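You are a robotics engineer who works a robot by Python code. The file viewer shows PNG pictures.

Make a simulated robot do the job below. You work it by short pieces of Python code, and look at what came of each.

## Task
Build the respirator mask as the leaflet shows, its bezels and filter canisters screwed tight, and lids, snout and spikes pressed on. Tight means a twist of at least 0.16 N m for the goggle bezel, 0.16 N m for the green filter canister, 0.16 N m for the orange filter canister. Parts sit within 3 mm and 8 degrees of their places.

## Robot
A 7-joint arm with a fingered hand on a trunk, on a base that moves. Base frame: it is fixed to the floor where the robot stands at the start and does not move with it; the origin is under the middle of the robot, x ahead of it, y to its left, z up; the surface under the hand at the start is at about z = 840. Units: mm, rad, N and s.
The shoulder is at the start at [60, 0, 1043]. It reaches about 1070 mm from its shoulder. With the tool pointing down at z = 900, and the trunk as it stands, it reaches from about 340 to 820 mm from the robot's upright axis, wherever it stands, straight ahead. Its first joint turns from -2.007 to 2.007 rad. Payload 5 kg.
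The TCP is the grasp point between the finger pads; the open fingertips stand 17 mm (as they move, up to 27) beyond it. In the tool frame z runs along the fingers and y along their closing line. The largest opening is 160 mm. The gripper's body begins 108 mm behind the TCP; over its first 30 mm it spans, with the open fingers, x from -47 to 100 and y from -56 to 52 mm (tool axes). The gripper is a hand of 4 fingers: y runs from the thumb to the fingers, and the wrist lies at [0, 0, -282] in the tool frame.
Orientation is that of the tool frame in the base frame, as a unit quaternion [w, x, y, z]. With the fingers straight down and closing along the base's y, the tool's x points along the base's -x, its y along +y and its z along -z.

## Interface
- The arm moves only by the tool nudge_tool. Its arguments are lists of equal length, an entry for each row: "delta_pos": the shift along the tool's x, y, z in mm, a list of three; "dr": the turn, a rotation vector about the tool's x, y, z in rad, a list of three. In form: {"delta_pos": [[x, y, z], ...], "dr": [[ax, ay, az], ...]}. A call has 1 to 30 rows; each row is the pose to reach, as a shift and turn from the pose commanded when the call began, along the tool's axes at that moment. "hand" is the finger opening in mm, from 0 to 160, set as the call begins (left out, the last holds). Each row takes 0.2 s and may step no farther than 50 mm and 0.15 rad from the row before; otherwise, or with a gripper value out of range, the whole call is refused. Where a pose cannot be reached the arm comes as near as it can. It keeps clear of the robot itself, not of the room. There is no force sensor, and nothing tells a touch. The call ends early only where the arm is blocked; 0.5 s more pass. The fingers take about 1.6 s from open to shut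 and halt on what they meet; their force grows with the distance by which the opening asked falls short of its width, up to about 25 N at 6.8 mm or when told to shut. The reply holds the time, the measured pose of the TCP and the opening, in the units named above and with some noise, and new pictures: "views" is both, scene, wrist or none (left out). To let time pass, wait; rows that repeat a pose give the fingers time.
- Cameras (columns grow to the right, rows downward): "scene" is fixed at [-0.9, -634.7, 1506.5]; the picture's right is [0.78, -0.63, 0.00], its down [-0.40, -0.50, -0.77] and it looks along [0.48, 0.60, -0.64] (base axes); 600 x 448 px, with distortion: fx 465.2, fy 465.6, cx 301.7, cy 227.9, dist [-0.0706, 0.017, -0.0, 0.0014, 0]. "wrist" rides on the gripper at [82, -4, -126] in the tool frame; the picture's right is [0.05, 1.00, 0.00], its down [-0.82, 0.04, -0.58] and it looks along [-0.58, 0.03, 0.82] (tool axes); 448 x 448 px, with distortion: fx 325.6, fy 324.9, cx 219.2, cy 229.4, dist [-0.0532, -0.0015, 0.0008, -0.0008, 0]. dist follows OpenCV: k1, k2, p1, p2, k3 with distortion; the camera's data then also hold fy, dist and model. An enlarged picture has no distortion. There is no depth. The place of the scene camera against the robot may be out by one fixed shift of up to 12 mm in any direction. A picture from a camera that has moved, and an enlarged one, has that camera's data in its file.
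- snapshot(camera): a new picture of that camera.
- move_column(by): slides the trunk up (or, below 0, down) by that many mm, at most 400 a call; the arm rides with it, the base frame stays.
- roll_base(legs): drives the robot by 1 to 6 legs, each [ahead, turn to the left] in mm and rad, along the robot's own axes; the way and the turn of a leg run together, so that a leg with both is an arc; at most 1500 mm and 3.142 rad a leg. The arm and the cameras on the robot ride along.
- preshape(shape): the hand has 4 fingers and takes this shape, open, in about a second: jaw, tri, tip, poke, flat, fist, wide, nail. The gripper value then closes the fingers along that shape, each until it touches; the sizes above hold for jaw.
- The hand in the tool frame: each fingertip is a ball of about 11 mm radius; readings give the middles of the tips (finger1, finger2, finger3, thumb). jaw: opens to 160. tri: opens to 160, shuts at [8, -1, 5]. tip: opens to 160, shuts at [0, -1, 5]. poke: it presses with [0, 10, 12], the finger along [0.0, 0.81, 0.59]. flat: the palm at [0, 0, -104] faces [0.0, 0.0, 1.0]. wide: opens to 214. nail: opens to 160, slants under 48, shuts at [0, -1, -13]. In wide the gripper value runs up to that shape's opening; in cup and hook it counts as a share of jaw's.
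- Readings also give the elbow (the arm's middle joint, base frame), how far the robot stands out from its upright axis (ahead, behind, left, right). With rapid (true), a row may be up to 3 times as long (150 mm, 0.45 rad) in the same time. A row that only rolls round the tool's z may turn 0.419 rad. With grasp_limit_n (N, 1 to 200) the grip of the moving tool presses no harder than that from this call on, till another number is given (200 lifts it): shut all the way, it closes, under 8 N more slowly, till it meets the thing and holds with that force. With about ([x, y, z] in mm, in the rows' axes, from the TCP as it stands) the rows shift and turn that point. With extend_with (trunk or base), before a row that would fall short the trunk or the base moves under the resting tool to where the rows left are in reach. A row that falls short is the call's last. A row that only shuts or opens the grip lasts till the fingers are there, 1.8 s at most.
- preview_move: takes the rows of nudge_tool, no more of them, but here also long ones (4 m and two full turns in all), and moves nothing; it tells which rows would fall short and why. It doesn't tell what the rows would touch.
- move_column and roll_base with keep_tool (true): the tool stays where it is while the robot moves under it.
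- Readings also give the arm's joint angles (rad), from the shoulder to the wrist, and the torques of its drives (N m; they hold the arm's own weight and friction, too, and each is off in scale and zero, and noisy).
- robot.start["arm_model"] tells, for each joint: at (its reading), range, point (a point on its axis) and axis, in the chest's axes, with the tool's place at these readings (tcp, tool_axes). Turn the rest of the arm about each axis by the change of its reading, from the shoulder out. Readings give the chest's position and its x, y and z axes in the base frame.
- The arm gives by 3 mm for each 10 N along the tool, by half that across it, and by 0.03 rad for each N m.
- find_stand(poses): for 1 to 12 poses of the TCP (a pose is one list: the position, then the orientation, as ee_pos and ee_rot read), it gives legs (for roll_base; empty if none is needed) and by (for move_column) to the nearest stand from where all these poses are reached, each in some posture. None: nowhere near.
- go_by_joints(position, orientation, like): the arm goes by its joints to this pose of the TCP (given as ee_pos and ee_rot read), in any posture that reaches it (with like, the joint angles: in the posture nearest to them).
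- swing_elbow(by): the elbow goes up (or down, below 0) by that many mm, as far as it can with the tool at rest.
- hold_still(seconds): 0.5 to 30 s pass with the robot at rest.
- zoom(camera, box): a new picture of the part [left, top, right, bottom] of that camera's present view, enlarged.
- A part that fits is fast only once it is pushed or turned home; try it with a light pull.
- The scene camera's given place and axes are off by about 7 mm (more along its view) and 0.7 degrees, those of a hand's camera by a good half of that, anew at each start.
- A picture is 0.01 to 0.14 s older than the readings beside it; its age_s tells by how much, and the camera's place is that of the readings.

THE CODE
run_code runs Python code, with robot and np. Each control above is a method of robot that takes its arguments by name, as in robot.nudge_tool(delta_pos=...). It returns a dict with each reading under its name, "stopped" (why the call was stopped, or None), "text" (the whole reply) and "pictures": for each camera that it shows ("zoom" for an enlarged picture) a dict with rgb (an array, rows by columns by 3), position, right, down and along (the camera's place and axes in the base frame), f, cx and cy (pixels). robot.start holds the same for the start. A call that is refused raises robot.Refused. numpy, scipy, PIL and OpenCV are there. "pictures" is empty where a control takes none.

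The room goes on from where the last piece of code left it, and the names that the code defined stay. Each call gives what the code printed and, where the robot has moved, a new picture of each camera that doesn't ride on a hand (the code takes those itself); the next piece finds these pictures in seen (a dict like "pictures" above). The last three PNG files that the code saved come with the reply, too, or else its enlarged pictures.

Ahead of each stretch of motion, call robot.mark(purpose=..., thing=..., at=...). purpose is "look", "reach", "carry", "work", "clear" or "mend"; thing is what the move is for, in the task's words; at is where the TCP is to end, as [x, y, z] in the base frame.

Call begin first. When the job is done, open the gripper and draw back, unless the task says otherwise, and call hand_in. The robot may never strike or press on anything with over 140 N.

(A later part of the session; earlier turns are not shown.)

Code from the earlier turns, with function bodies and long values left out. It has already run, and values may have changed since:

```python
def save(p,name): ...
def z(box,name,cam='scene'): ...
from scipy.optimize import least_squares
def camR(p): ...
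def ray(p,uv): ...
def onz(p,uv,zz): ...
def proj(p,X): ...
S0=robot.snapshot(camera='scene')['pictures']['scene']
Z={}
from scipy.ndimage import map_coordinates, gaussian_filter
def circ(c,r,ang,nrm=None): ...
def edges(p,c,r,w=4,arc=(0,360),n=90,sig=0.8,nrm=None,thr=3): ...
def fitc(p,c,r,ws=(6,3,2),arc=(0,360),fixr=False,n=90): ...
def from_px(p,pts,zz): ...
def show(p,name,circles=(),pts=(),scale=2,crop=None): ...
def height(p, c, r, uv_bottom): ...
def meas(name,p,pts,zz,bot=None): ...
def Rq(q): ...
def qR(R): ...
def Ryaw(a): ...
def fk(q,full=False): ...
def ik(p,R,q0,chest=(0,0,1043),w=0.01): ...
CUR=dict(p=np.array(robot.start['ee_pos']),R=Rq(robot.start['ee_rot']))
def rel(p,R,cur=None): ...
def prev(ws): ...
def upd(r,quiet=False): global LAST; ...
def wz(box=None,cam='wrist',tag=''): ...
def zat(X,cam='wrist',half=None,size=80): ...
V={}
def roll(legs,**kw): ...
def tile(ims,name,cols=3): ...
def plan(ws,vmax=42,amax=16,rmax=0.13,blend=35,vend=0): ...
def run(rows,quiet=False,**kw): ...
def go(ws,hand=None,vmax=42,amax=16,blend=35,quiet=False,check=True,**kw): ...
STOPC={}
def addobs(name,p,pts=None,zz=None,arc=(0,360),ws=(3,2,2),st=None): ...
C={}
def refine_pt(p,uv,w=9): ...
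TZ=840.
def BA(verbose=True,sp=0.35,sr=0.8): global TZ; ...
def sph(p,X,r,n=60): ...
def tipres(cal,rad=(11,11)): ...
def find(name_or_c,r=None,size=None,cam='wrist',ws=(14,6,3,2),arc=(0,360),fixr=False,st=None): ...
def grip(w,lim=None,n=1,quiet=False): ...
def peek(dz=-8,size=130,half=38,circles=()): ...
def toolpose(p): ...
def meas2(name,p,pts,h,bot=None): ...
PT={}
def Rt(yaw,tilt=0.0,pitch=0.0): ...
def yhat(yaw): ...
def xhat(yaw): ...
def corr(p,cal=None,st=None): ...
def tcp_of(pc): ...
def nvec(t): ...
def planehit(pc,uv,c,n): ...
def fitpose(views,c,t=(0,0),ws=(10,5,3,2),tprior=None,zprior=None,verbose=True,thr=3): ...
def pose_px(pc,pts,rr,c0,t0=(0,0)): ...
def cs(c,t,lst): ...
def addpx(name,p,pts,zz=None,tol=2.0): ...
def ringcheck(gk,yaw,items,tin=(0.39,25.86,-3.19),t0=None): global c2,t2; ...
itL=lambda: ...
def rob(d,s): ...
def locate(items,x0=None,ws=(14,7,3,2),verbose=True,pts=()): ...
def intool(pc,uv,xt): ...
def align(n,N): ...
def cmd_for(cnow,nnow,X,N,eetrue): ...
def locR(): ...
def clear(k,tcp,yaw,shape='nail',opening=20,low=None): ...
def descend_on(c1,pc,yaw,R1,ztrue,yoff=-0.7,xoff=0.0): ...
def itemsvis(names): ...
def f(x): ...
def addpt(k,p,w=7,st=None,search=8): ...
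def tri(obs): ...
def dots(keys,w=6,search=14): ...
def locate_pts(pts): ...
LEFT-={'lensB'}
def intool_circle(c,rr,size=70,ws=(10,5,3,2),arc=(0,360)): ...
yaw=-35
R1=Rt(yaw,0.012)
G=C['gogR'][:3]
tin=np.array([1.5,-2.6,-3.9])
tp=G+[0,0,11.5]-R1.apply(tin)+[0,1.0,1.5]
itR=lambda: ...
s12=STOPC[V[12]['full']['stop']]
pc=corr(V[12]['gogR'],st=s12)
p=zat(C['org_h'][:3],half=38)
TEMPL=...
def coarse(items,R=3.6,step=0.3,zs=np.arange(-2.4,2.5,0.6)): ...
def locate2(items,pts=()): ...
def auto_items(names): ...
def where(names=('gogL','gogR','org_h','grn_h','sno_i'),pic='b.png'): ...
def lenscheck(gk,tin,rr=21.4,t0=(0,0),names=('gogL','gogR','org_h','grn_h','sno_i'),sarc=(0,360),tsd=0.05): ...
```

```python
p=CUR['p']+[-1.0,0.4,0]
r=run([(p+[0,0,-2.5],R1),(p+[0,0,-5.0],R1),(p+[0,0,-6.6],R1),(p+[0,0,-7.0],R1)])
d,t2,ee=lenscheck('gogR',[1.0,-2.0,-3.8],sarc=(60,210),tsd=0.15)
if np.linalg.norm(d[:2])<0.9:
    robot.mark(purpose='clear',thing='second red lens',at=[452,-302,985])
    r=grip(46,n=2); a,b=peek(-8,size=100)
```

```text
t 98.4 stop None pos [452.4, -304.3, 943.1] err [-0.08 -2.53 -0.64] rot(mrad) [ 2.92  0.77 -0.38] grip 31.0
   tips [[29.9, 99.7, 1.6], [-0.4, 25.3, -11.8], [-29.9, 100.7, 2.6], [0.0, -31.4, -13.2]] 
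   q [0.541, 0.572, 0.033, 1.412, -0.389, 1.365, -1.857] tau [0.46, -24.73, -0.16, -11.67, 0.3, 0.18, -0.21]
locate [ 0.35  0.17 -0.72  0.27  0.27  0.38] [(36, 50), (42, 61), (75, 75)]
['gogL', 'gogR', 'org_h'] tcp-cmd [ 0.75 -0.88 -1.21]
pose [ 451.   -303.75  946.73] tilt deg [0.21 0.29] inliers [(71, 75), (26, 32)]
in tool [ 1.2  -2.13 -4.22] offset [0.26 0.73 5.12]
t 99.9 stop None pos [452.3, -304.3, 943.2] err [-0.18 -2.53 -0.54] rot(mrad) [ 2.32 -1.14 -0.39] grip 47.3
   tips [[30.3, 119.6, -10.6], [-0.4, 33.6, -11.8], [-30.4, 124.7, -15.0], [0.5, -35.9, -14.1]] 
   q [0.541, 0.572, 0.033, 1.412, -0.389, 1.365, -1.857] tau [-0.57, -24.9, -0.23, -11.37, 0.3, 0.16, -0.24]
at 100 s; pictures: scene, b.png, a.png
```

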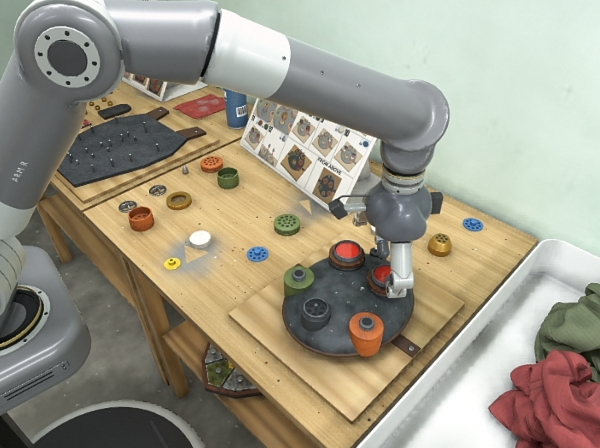

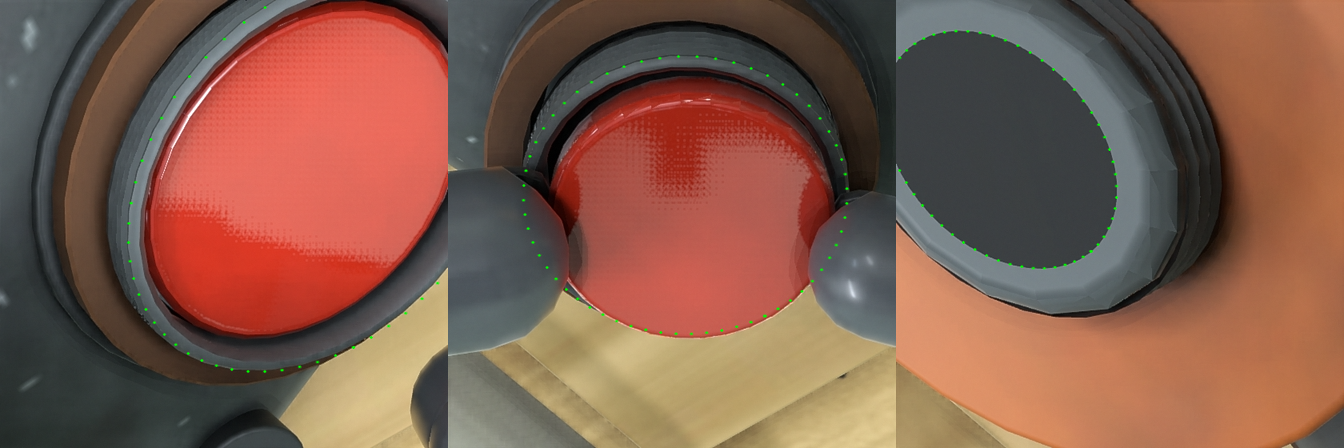

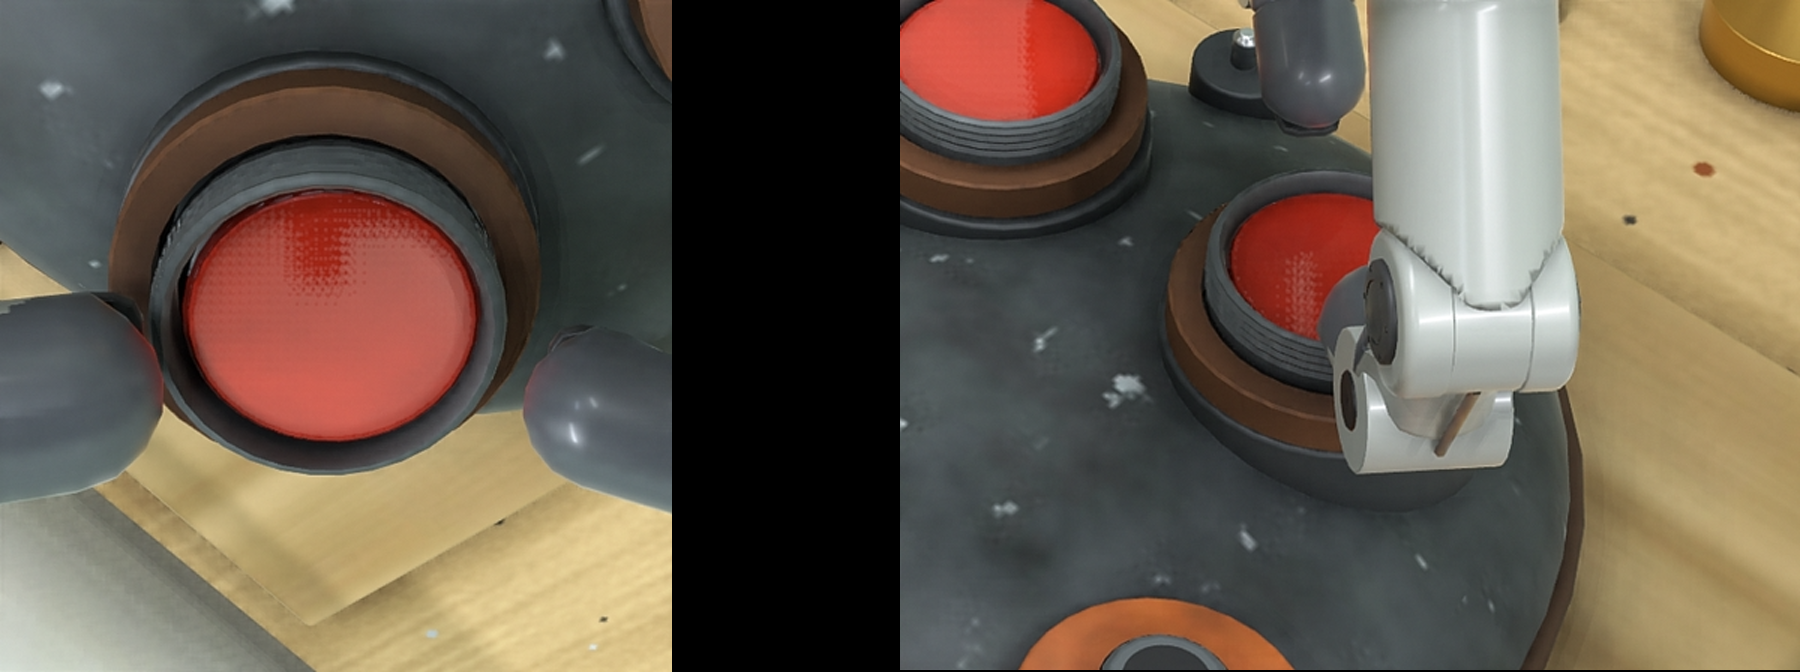

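```python
LEFT-={'lensA'}
p=wz([285,150,365,210],'scene'); show(p,'a.png',scale=2)
Z['r']=wz([105,170,185,230],'scene'); show(Z['r'],'b.png',scale=2)
```

```text
at 100 s; pictures: a.png, b.png
```

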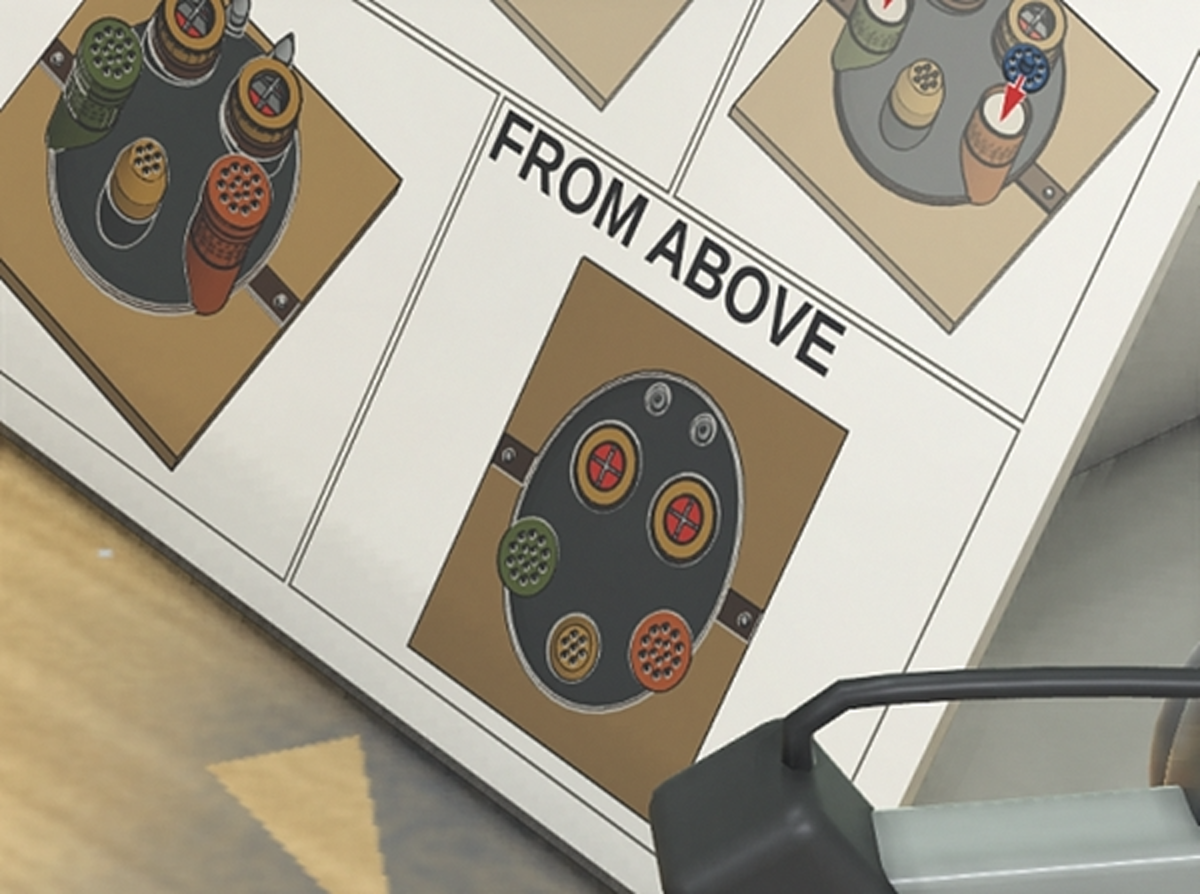

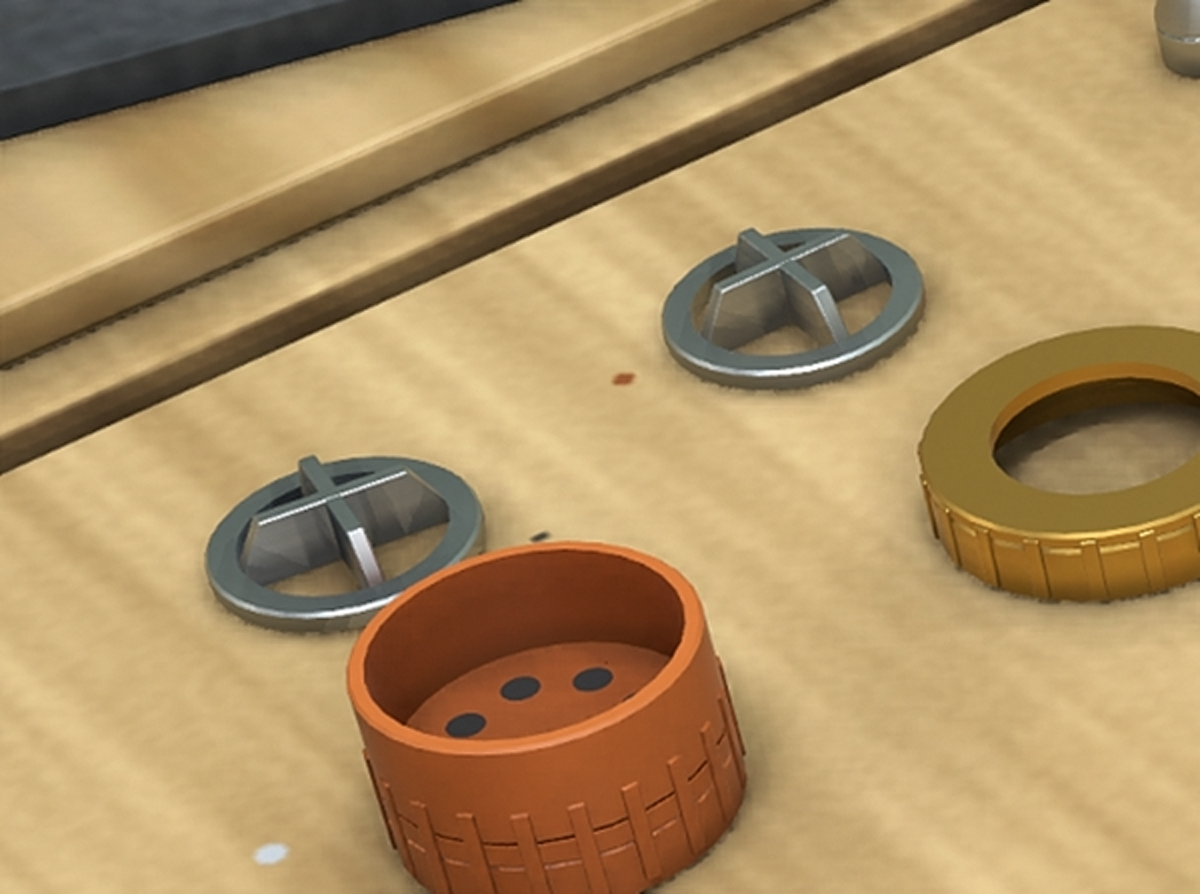

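```python
pc=corr(Z['r']); RIB={}
for k,ring,top,e1,e2 in (('retA',[(206,560),(290,615),(484,520),(370,457),(250,490)],(334,497),[(260,521),(406,471)],[(309,460),(356,530)]),('retB',[(662,322),(770,374),(923,287),(820,228),(720,250)],(784,262),[(716,289),(846,235)],[(750,232),(820,289)])):
    c_,r_=from_px(pc,np.array(ring)/2,TZ+3.3); c_,r_,e,m=fitc(pc,c_,r_,ws=(3,2))
    s=least_squares(lambda h:onz(pc,np.array(top)/2,TZ+h[0])[:2]-c_[:2],[10]); h=s.x[0]
    A=onz(pc,np.array(e1)/2,TZ+h); B=onz(pc,np.array(e2)/2,TZ+h)
    a1=np.degrees(np.arctan2(*(A[1]-A[0])[1::-1])); a2=np.degrees(np.arctan2(*(B[1]-B[0])[1::-1]))
    print(k,c_,2*r_,'h',h,s.fun,'angles',a1,a2,'len',np.linalg.norm(A[1]-A[0]),np.linalg.norm(B[1]-B[0]))
    PT[k][:3]=c_; RIB[k]=(a1+a2+90)/2
    print([ (y_,clear(k,c_,y_,opening=17)) for y_ in (RIB[k]-45,RIB[k]+45)])
pc=corr(dict(S0,cam='scene')); print('table back-left edge',onz(pc,(85,207),TZ),onz(pc,(232,141),TZ),'front',onz(pc,(170,300),TZ),onz(pc,(345,445),TZ))
```

```text
retA [220.47 290.13 843.51] 42.735430644989776 h 10.818782410730373 [ 0.42 -0.1 ] angles -4.57357877777471 -94.10901160365417 len 23.475975758754895 22.710149079847668
[(np.float64(-49.34129519071444), (4.7, 'spare', 'retB')), (np.float64(40.65870480928556), (13.9, 'knuckle', 'canO'))]
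retB [304.98 305.51 843.51] 42.774282421134146 h 10.97057331807527 [ 0.29 -0.1 ] angles 2.3160813829510767 -85.57975842723451 len 23.760763800791125 22.87021460711436
[(np.float64(-41.63183852214171), (10.0, 'spare', 'spikeA')), (np.float64(48.36816147785829), (4.3, 'knuckle', 'bezA'))]
table back-left edge [139.75 356.51 840.21] [579.36 399.22 840.21] front [167.25 -36.65 840.21] [ 235.64 -442.9   840.21]
at 100 s; pictures: none, as the robot has not moved
```

```python
pc=corr(Z['r']); E=onz(pc,np.array([(0,372),(830,5)])/2,TZ); print('neighbour board edge',E)
yaw=RIB['retB']-45; R1=Rt(yaw,0.02); cl=PT['retB'][:3].copy()
for y_ in (100,126):
    for x_ in (-30,30):
        q=cl+y_*yhat(yaw)+x_*xhat(yaw); dd=(E[1]-E[0])[:2]; dd/=np.linalg.norm(dd); print(q[:2],'gap',np.cross(dd,(E[0]-q)[:2])-11)
```

```text
neighbour board edge [[195.39 373.94 840.21]
 [352.13 390.93 840.21]]
[348.99 400.19] gap -20.54760956881296
[393.83 360.33] gap 23.91283682150683
[366.26 419.62] gap -38.00652678879355
[411.11 379.76] gap 6.453919601526238
at 100 s; pictures: none, as the robot has not moved
```

```python
R1=Rt(yaw,0.14); tp=cl+0.5*yhat(yaw)+[0,2.2,0]; tp[2]=866
robot.mark(purpose='reach',thing='first grille',at=[float(tp[0]),float(tp[1]),846])
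p=CUR['p']
r=go([([p[0]-3,p[1]+10,990],Rt(-35,0.02)),([tp[0]+15,tp[1]-50,935],R1),([tp[0],tp[1],900],R1),(tp,R1)],hand=19,blend=45,grasp_limit_n=200)
c1,r1,pc=find(cl,21.38,size=80,ws=(16,8,4,2))
ee,eR=tcp_of(pc); print(ee-CUR['p'], eR.inv().apply(c1-ee))
a,b=peek(-12,size=110,circles=[(c1,r1)])
show(pc,'b.png',[(c1,r1)],[c1+[0,0,7.6]])
```

```text
t 104.2 stop None pos [304.3, 306.2, 865.1] err [-1.01 -1.89 -0.9 ] rot(mrad) [-0.9  -0.04  1.29] grip 17.9
   tips [[30.0, 125.0, -15.6], [0.7, 19.5, -12.2], [-29.7, 121.9, -12.1], [-0.4, -21.8, -13.9]] 
   q [-0.314, 0.337, 0.382, 2.054, -0.363, 0.747, -0.241] tau [0.38, -17.87, 1.0, -9.99, 0.17, -0.23, -0.24]
found [303.31 305.9  843.51] D 42.50 n 75 res 0.05
[-0.83 -0.54 -1.46] [-0.17 -4.9  20.55]
at 104 s; pictures: scene, a.png, b.png
```

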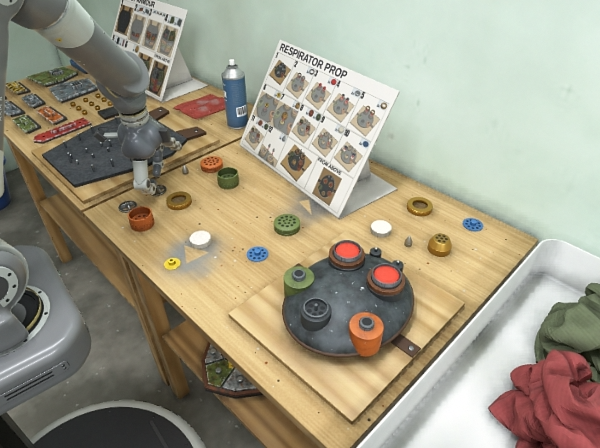

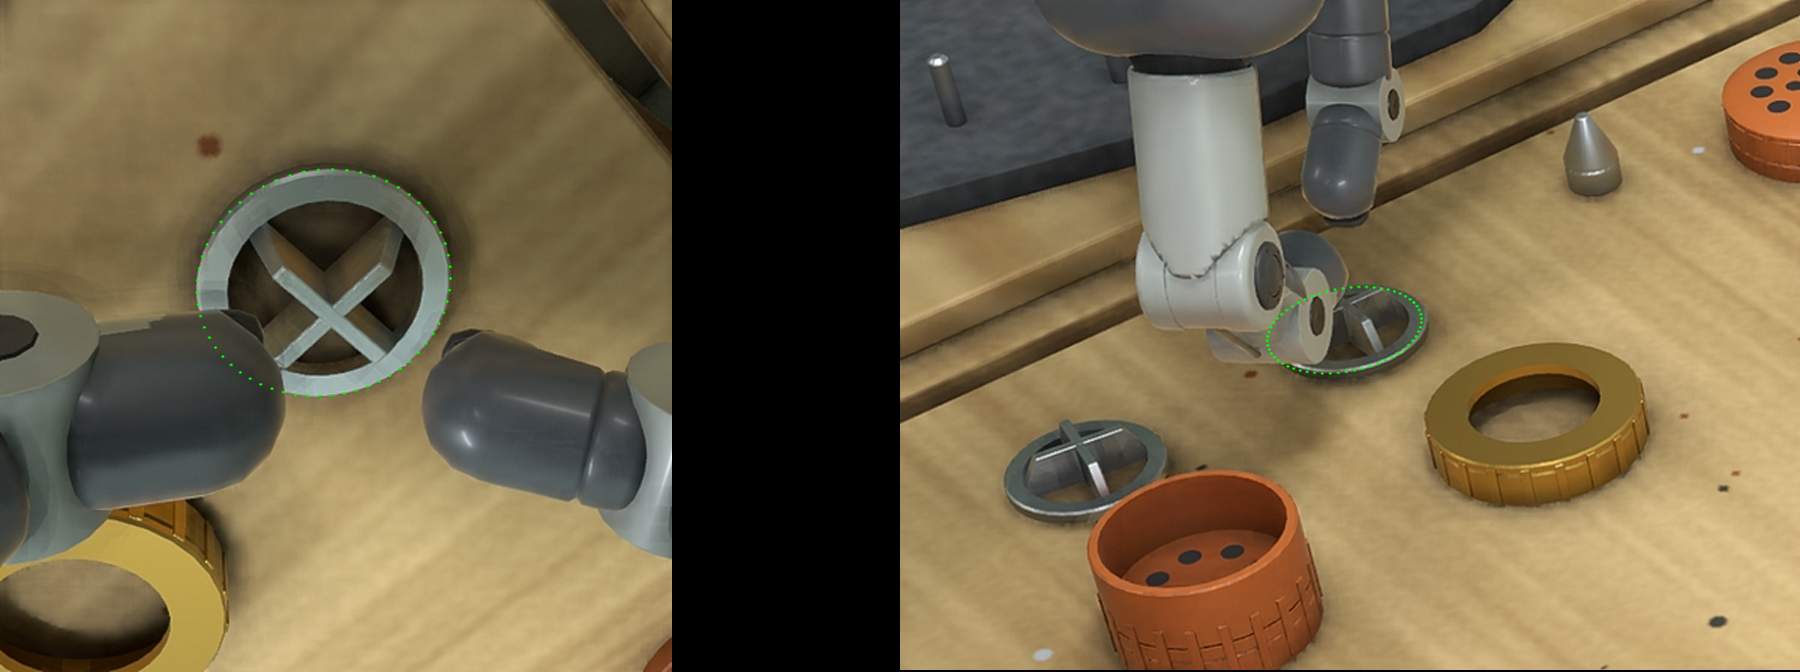

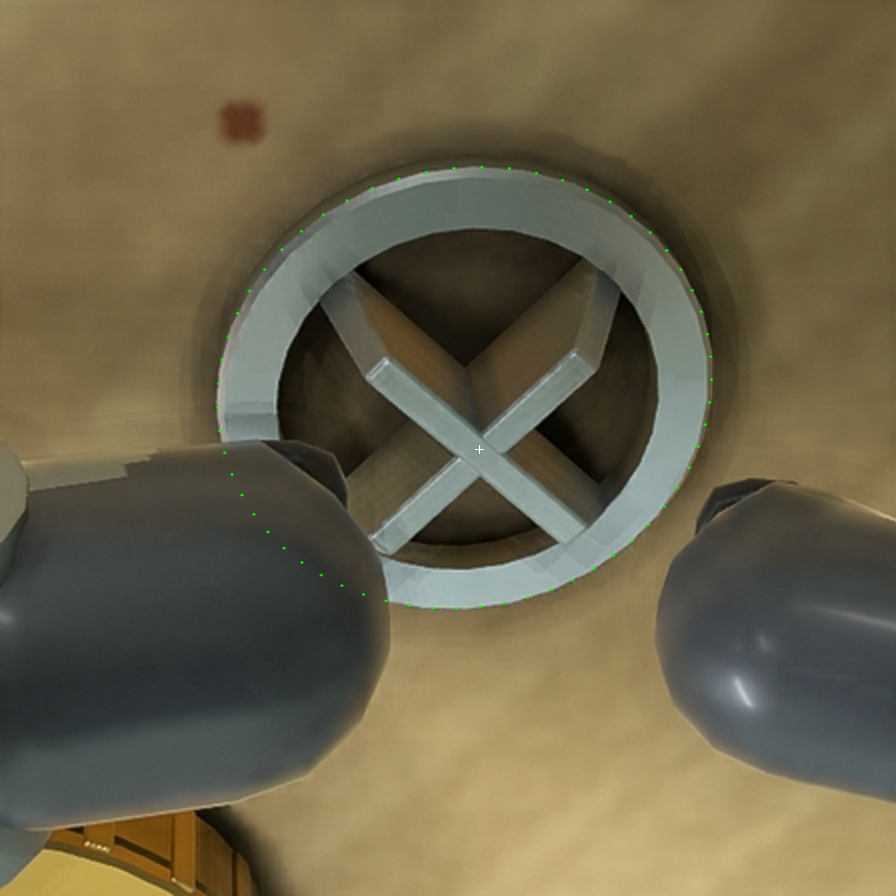

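```python
ps=corr(Z['r']); ci,ri,e,m=fitc(ps,PT['retB'][:3]+[0,0,0.4],16.3,ws=(3,2)); print('scene inner',ci,ri,len(e))
ci2,ri2,e,m=fitc(pc,c1+[0,0,0.4],16.3,ws=(5,3,2)); print('wrist inner',ci2,ri2,len(e))
RI=(ri+ri2)/2
def grille_down(cguess):
    t,pw,c2=intool_circle(cguess,RI,size=70,ws=(8,4,2)); ee,eR=tcp_of(pw)
    want=np.array([0,-0.9,2.4]); d=c2-(ee+eR.apply(want)); print('shift',d)
    tp=CUR['p']+d; mid=CUR['p']+[d[0],d[1],0.45*d[2]]
    go([(mid,R1),(tp,R1)],vmax=8,amax=4.5,blend=4)
    pw=corr(zat(c2,size=70)); show(pw,'b.png',[(c2,RI)])
    return intool_circle(c2,RI,size=70,ws=(12,6,3,2))
t,pw,c2=grille_down(ci2)
```

```text
scene inner [305.08 305.73 843.91] 16.40097459789974 73
wrist inner [303.54 305.83 843.91] 16.431489566005638 80
pose [303.49 305.87 844.03] tilt deg [-0.   -0.09] inliers [(78, 80)]
in tool [-0.32 -4.74 20.04]
shift [ -0.62  -1.26 -18.  ]
t 105.4 stop None pos [305.0, 306.1, 847.3] err [ 0.32 -0.73 -0.7 ] rot(mrad) [-0.9  -0.04  1.29] grip 17.9
   tips [[30.0, 125.0, -15.6], [0.7, 19.5, -12.2], [-29.7, 121.9, -12.1], [-0.4, -21.8, -13.9]] 
   q [-0.323, 0.368, 0.37, 2.066, -0.37, 0.696, -0.211] tau [-0.43, -17.9, 0.81, -9.97, -0.02, -0.17, -0.15]
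pose [303.92 306.26 843.51] tilt deg [-0.1   0.06] inliers [(62, 66)]
in tool [ 0.74 -2.17  2.07]
at 105 s; pictures: scene, b.png
```

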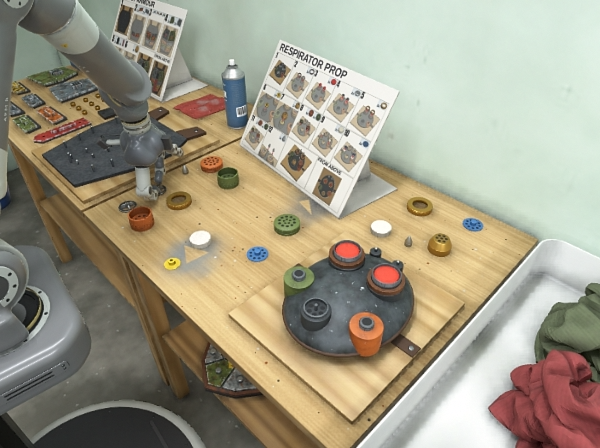

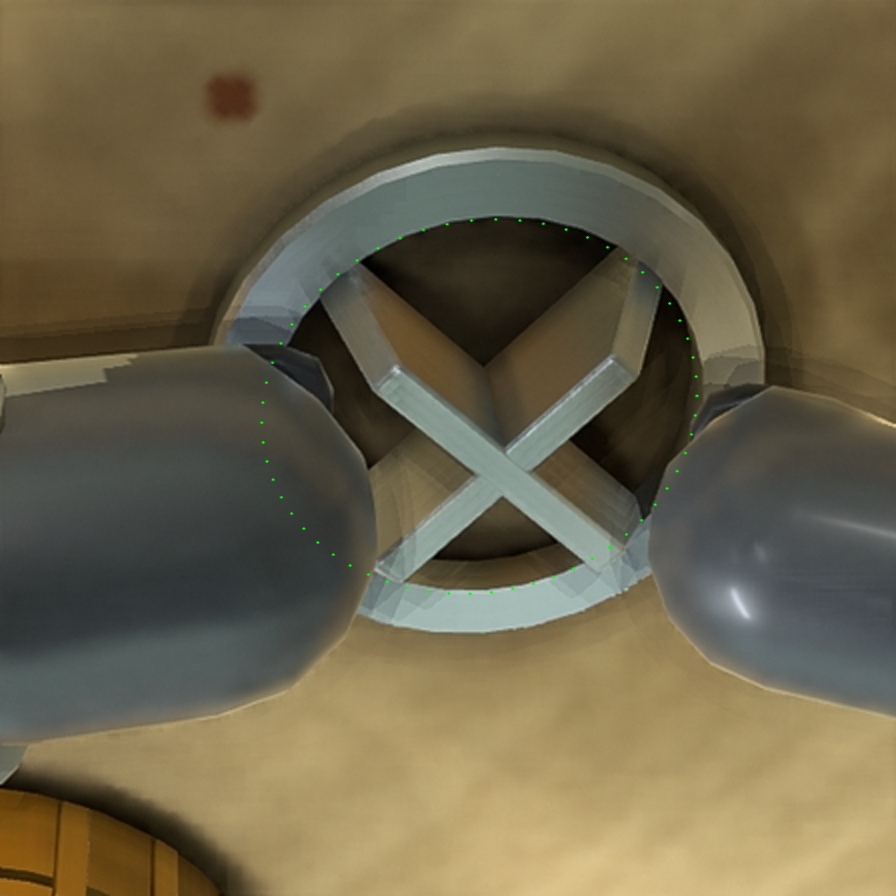

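```python
r=grip(0,5,n=5)
robot.mark(purpose='carry',thing='first grille',at=[441,-218,944])
p=CUR['p'].copy()
r=run([(p+[0,0,h],R1) for h in (4,10,18)])
pw=corr(zat(CUR['p'],size=70)); ee,eR=tcp_of(pw)
c2,t2=fitpose([(pw,[(RI,0,(0,360))])],ee+eR.apply([0.7,-1.2,2.1]),(0,0),ws=(14,8,4,2),tprior=(np.zeros(2),0.1))
print('in tool',eR.inv().apply(c2-ee))
ps=corr(zat(c2,'scene',half=38))
tile([show(pw,None,cs(c2,t2,[(RI,0),(21.2,0)]),scale=2),show(ps,None,cs(c2,t2,[(21.2,0)]),scale=2,crop=(75,0,525,447))],'a.png',2)
```

```text
t 107.3 stop None pos [307.0, 307.6, 848.2] err [2.32 0.77 0.2 ] rot(mrad) [ 5.98 -4.79  0.65] grip 10.0
   tips [[29.3, 112.3, -6.6], [0.7, 15.1, -12.4], [-29.7, 105.2, -1.3], [-0.5, -18.7, -14.3]] 
   q [-0.319, 0.365, 0.374, 2.07, -0.363, 0.686, -0.213] tau [0.48, -16.17, 1.07, -6.83, 0.06, 0.62, -0.22]
t 108.4 stop None pos [303.6, 305.7, 867.5] err [-1.08 -1.13  1.5 ] rot(mrad) [-2.77  0.67  1.24] grip 10.0
   tips [[30.0, 99.8, 2.1], [0.7, 15.1, -12.4], [-30.1, 100.2, 2.9], [-0.5, -18.7, -14.3]] 
   q [-0.309, 0.33, 0.384, 2.061, -0.358, 0.745, -0.244] tau [-0.46, -17.04, 0.64, -9.69, 0.0, -0.05, -0.21]
pose [303.21 305.86 863.05] tilt deg [ 1.01 -1.34] inliers [(51, 51)]
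in tool [ 0.75 -0.95  2.23]
at 108 s; pictures: scene, a.png
```

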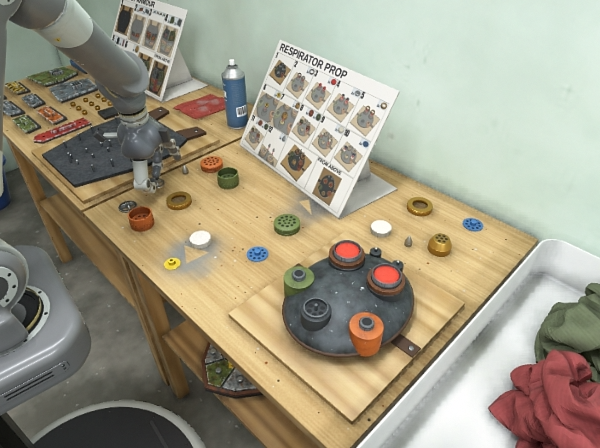

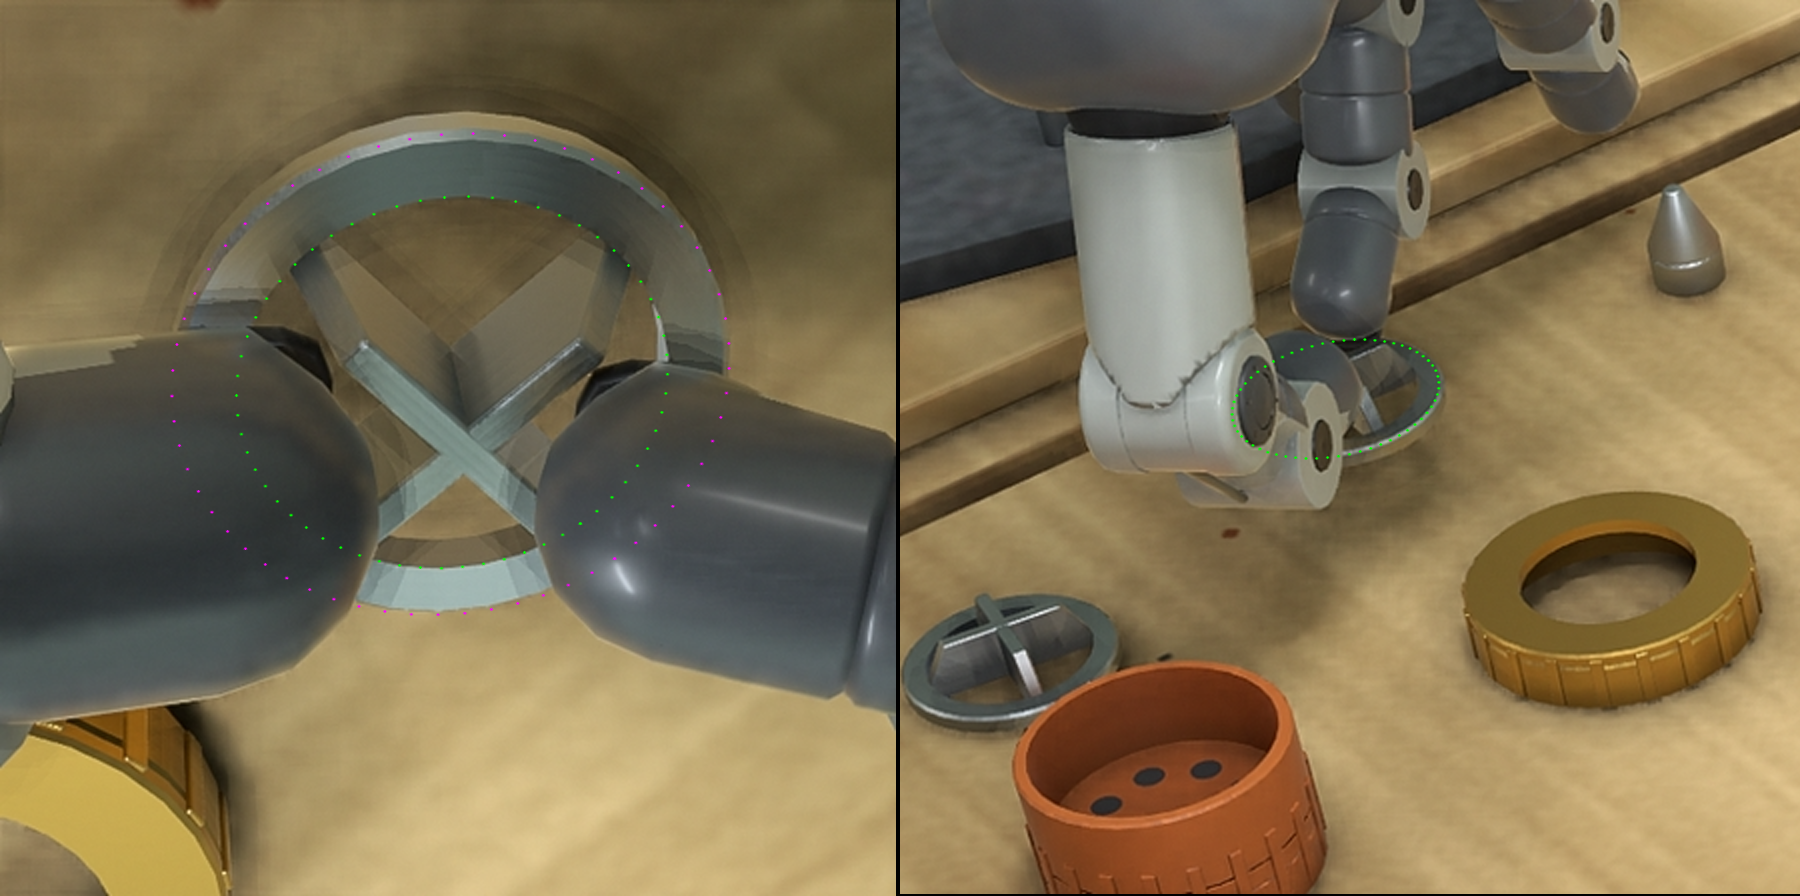

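```python
def ribangle(pc,zz,l1,l2,sc=2):
    A=onz(pc,np.array(l1)/sc,zz); B=onz(pc,np.array(l2)/sc,zz)
    an=[(np.degrees(np.arctan2(*(Q[1]-Q[0])[1::-1]))+45)%90-45 for Q in (A,B)]; return an
an=ribangle(pw,c2[2]+7.2,[(360,357),(533,512)],[(590,348),(384,523)]); print(an)
yaw=yaw+6.2-np.mean(an); R1=Rt(yaw,0.14); tin=eR.inv().apply(c2-ee); G=C['gogR'][:3]
robot.mark(purpose='carry',thing='first grille',at=[451,-303,943])
tp=G+[0,0,8.7]-R1.apply(tin)+[0,1.2,1.5]
p=CUR['p']
r=go([([p[0]+10,p[1]-35,935],R1),([tp[0]-35,tp[1]+130,982],R1),([tp[0],tp[1],975],R1),(tp,R1)],vmax=40,amax=10,blend=45)
def grillecheck(gk,tin,t0=(0,0)):
    G=C[gk][:3]; st,ee,eR=where(); raw=zat(CUR['p']+[0,0,-6],size=80); ps=corr(zat(G,'scene',half=38))
    pw=corr(raw,st=st)
    c2,t2=fitpose([(pw,[(RI,0,(0,360))])],ee+eR.apply(tin),t0,ws=(5,3,2),tprior=(np.zeros(2),0.05))
    print('in tool',eR.inv().apply(c2-ee),'offset',c2-G)
    tile([show(pw,None,cs(c2,t2,[(RI,0)])+[(G,C[gk][3])],scale=2),show(ps,None,cs(c2,t2,[(21.2,0)]),scale=2,crop=(75,0,525,447))],'a.png',2)
    return c2-G,t2,ee
d,t2,ee=grillecheck('gogR',tin)
```

```text
[np.float64(2.528944062357752), np.float64(4.337564082131834)]
t 113.0 stop None pos [451.9, -306.0, 953.3] err [ 0.19 -2.74 -0.85] rot(mrad) [ 2.02 -0.42  3.81] grip 10.0
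   tips [[30.0, 99.8, 2.1], [0.7, 15.1, -12.4], [-30.1, 100.2, 2.9], [-0.5, -18.7, -14.3]] 
   q [0.586, 0.559, 0.009, 1.417, -0.241, 1.368, -1.92] tau [-0.38, -24.13, -0.09, -11.96, 0.61, 0.22, -0.15]
locate [ 0.55 -0.27  0.05  1.12  0.81 -0.73] [(66, 73), (45, 59), (64, 64)]
['gogL', 'gogR', 'org_h'] tcp-cmd [ 0.58 -2.25 -1.13]
pose [ 451.08 -305.44  951.37] tilt deg [ 2.19 -1.2 ] inliers [(54, 57)]
in tool [ 1.   -0.92  1.54] offset [ 0.34 -0.96  9.76]
at 113 s; pictures: scene, b.png, a.png
```

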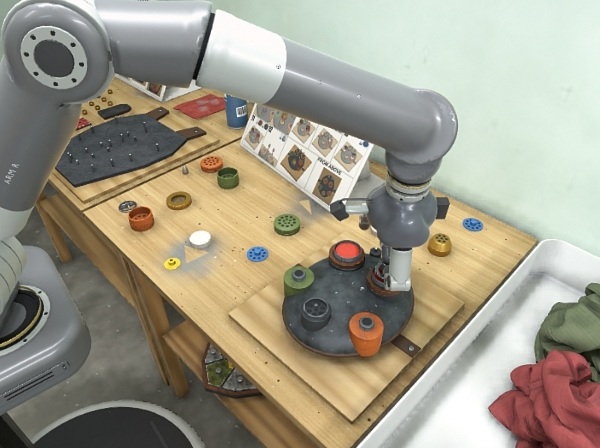

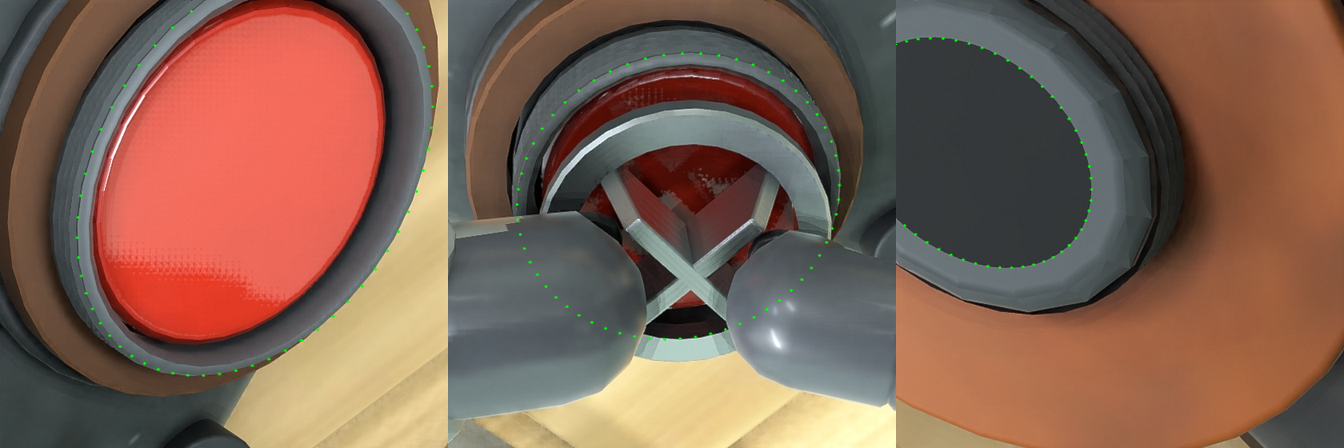

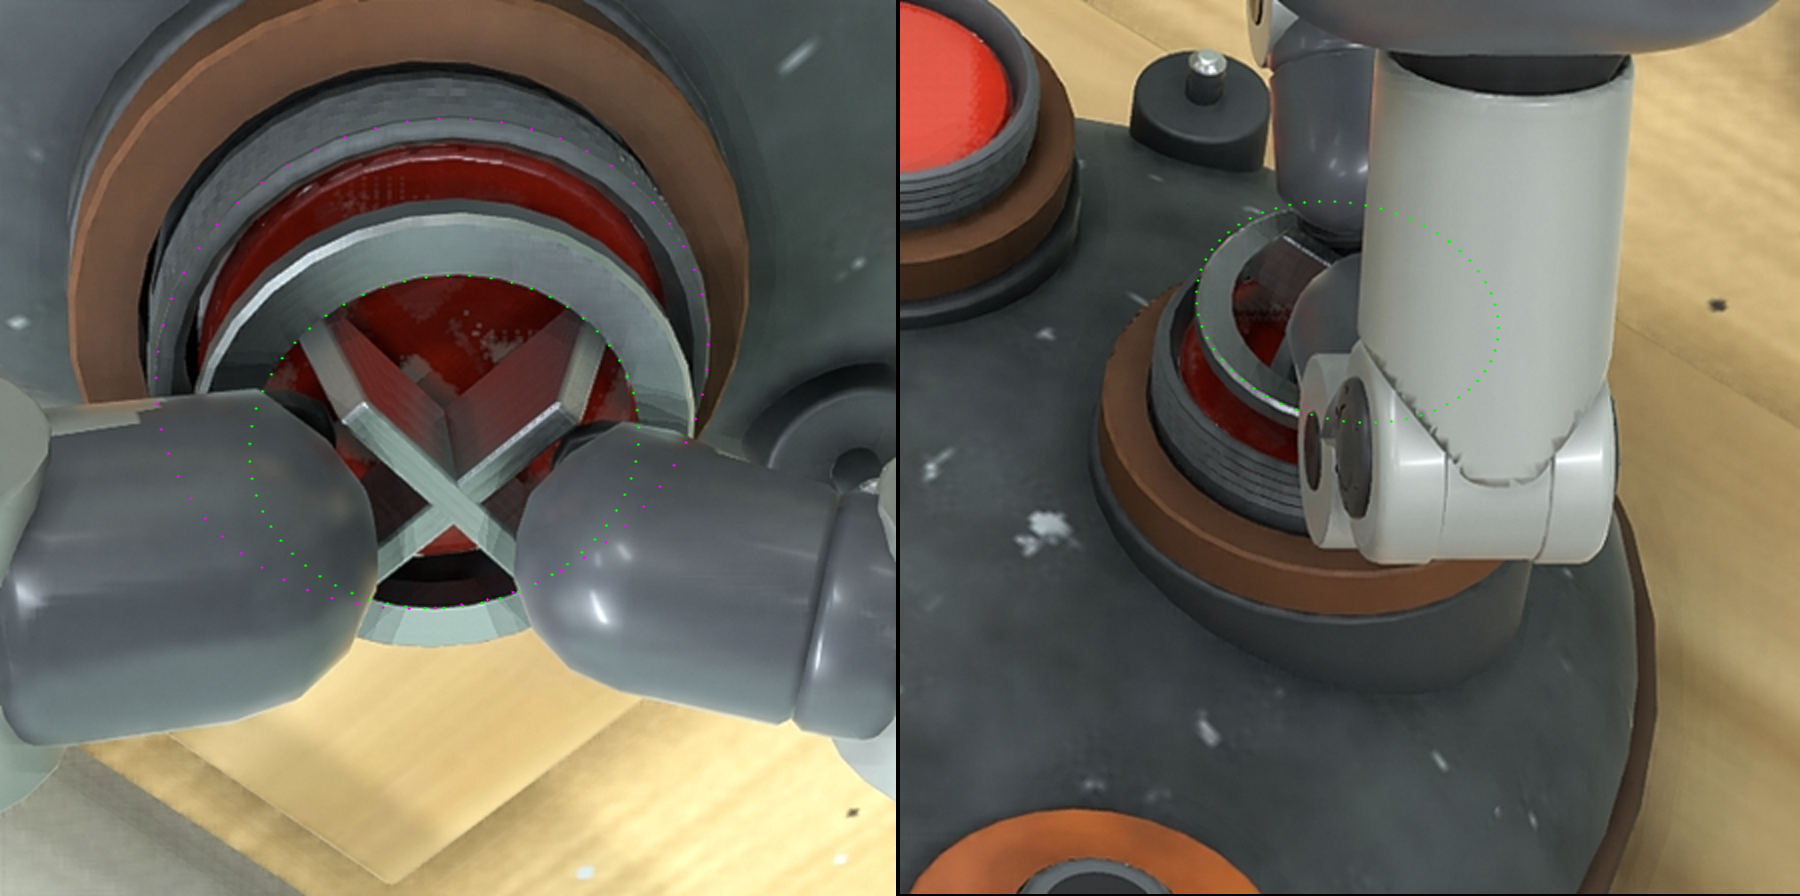

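```python
p=CUR['p']+[-0.5,1.0,0]
r=run([(p+[0,0,h],R1) for h in (-2.5,-5,-7.3,-8.8,-9.3)])
d,t2,ee=grillecheck('gogR',[0.8,-0.9,2.0],t2)
if np.linalg.norm(d[:2])<1.2 and d[2]<1.5:
    robot.mark(purpose='clear',thing='first grille',at=[452,-302,985])
    r=grip(22,n=2); a,b=peek(-8,size=100)
```

```text
t 114.2 stop None pos [451.0, -304.3, 944.7] err [-0.21 -2.04 -0.15] rot(mrad) [0.13 0.24 3.76] grip 10.1
   tips [[30.0, 99.8, 2.1], [-0.8, 14.9, -10.9], [-30.1, 100.2, 2.9], [0.9, -18.0, -14.3]] 
   q [0.585, 0.559, 0.009, 1.438, -0.23, 1.34, -1.911] tau [-0.42, -22.88, -0.85, -10.89, 0.44, 0.17, -0.16]
locate [ 0.37 -0.37 -0.14  0.55  0.41  0.38] [(61, 65), (49, 54), (52, 52)]
['gogL', 'gogR', 'org_h'] tcp-cmd [-0.47 -1.82 -0.64]
pose [ 449.43 -303.93  942.87] tilt deg [-0.1   0.78] inliers [(54, 56)]
in tool [ 1.12 -0.88  1.23] offset [-1.31  0.55  1.26]
at 114 s; pictures: scene, b.png, a.png
```

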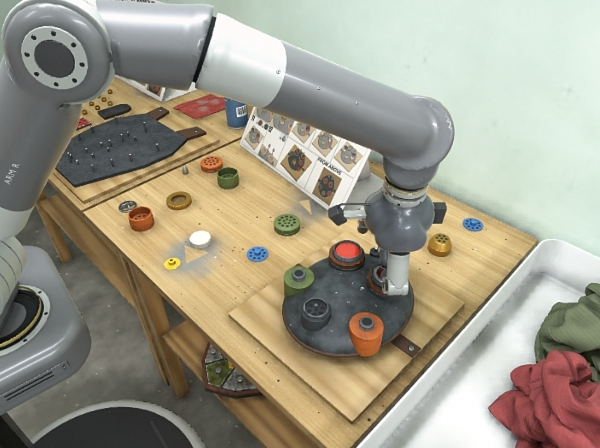

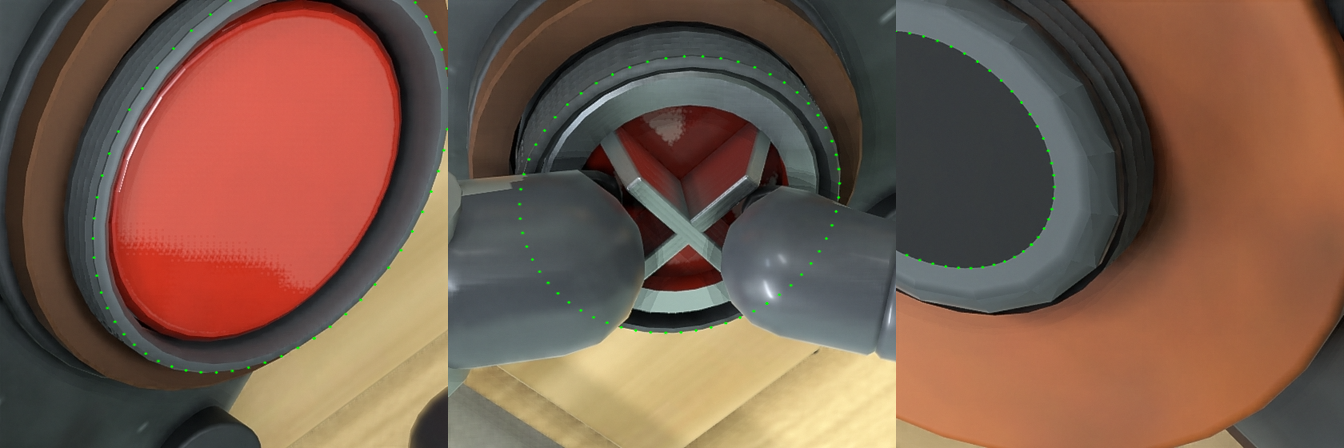

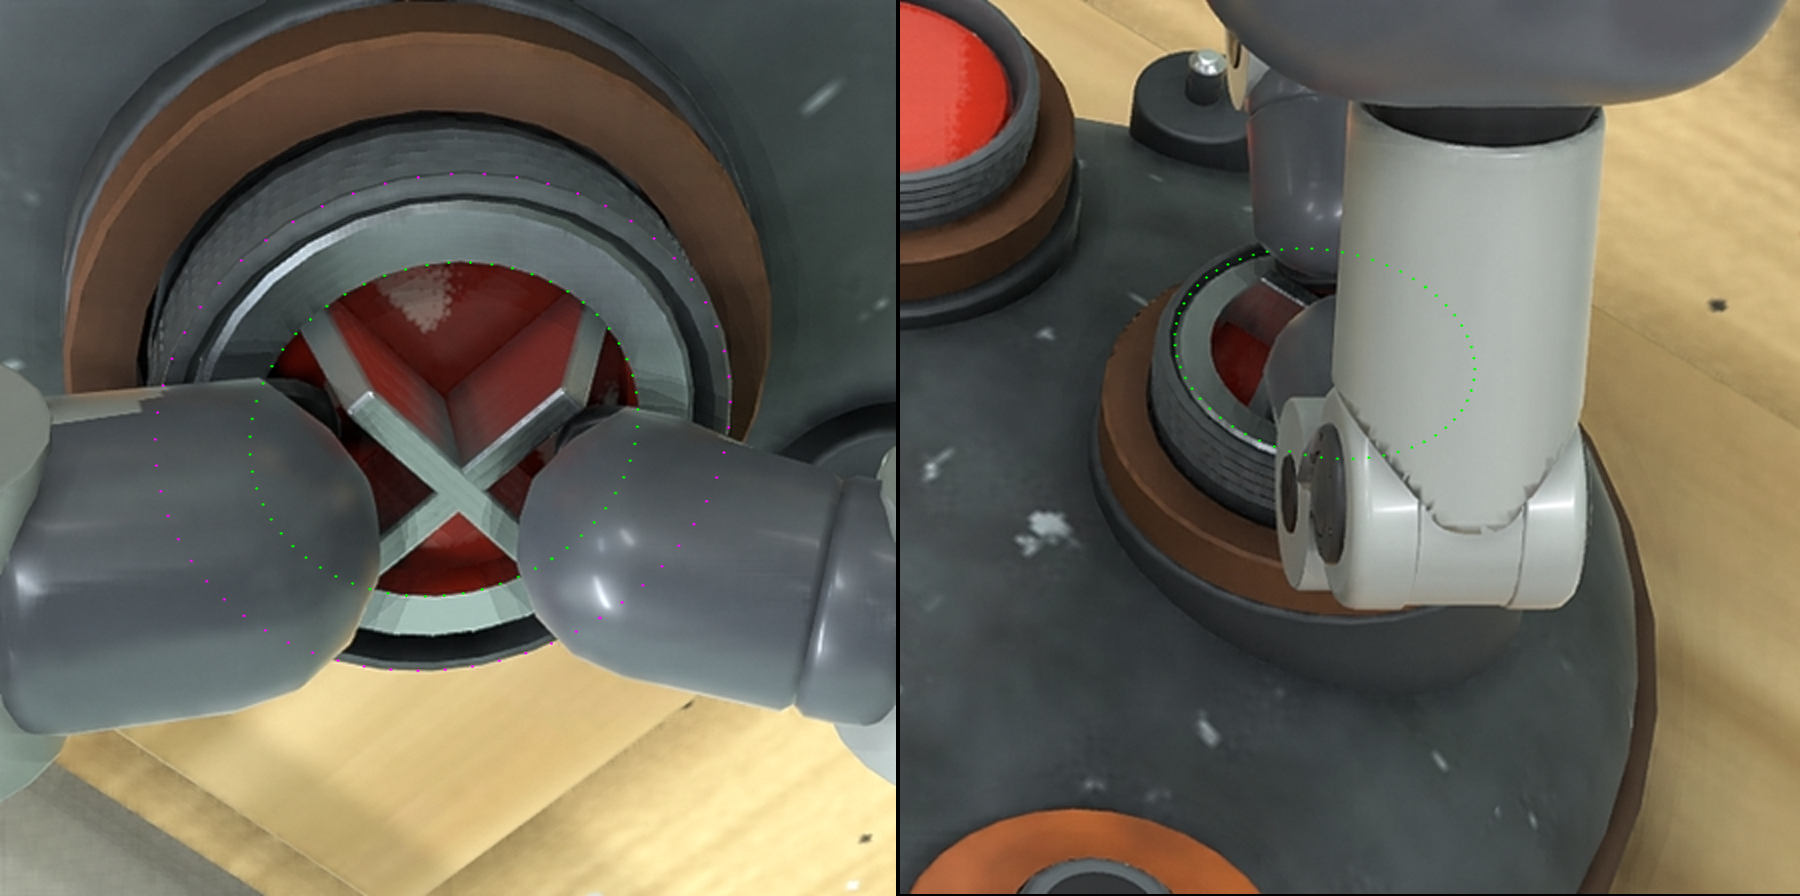

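```python
robot.mark(purpose='clear',thing='first grille',at=[452,-302,985])
r=grip(19,n=2); a,b=peek(-8,size=100)
d,t2,ee=grillecheck('gogR',[0.3,-0.9,3.8])
LEFT-={'retB'}
for y_ in (RIB['retA']-45,):
    print(y_,clear('retA',PT['retA'][:3],y_,opening=19))
    for yy in (100,126):
        for x_ in (-30,30):
            q=PT['retA'][:3]+yy*yhat(y_)+x_*xhat(y_); print(q[:2],'gap',float(np.cross(dd,(E[0]-q)[:2]))-11)
```

```text
t 115.4 stop None pos [451.5, -304.6, 944.6] err [ 0.29 -2.34 -0.25] rot(mrad) [ 1.35 -2.3   3.68] grip 18.7
   tips [[29.6, 112.1, -4.9], [-0.4, 20.0, -10.9], [-30.3, 113.0, -5.2], [0.1, -21.9, -14.1]] 
   q [0.586, 0.56, 0.009, 1.438, -0.23, 1.339, -1.911] tau [-0.35, -24.55, -0.56, -11.4, 0.39, 0.28, -0.27]
locate [ 0.85 -0.59 -1.61  0.19 -0.53  0.84] [(37, 60), (51, 57), (50, 50)]
['gogL', 'gogR', 'org_h'] tcp-cmd [-0.48 -1.65 -1.68]
pose [ 450.48 -304.06  940.42] tilt deg [1.62 0.27] inliers [(48, 54)]
in tool [ 0.1  -0.64  2.69] offset [-0.26  0.42 -1.19]
-49.34129519071444 (20.5, 'knuckle', 'canO')
[276.78 378.05] gap -6.31385181363575
[315.88 332.53] gap 43.14958740819916
[296.51 394.99] gap -21.030404190647037
[335.6  349.47] gap 28.43303503118787
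at 115 s; pictures: scene, b.png, a.png
```

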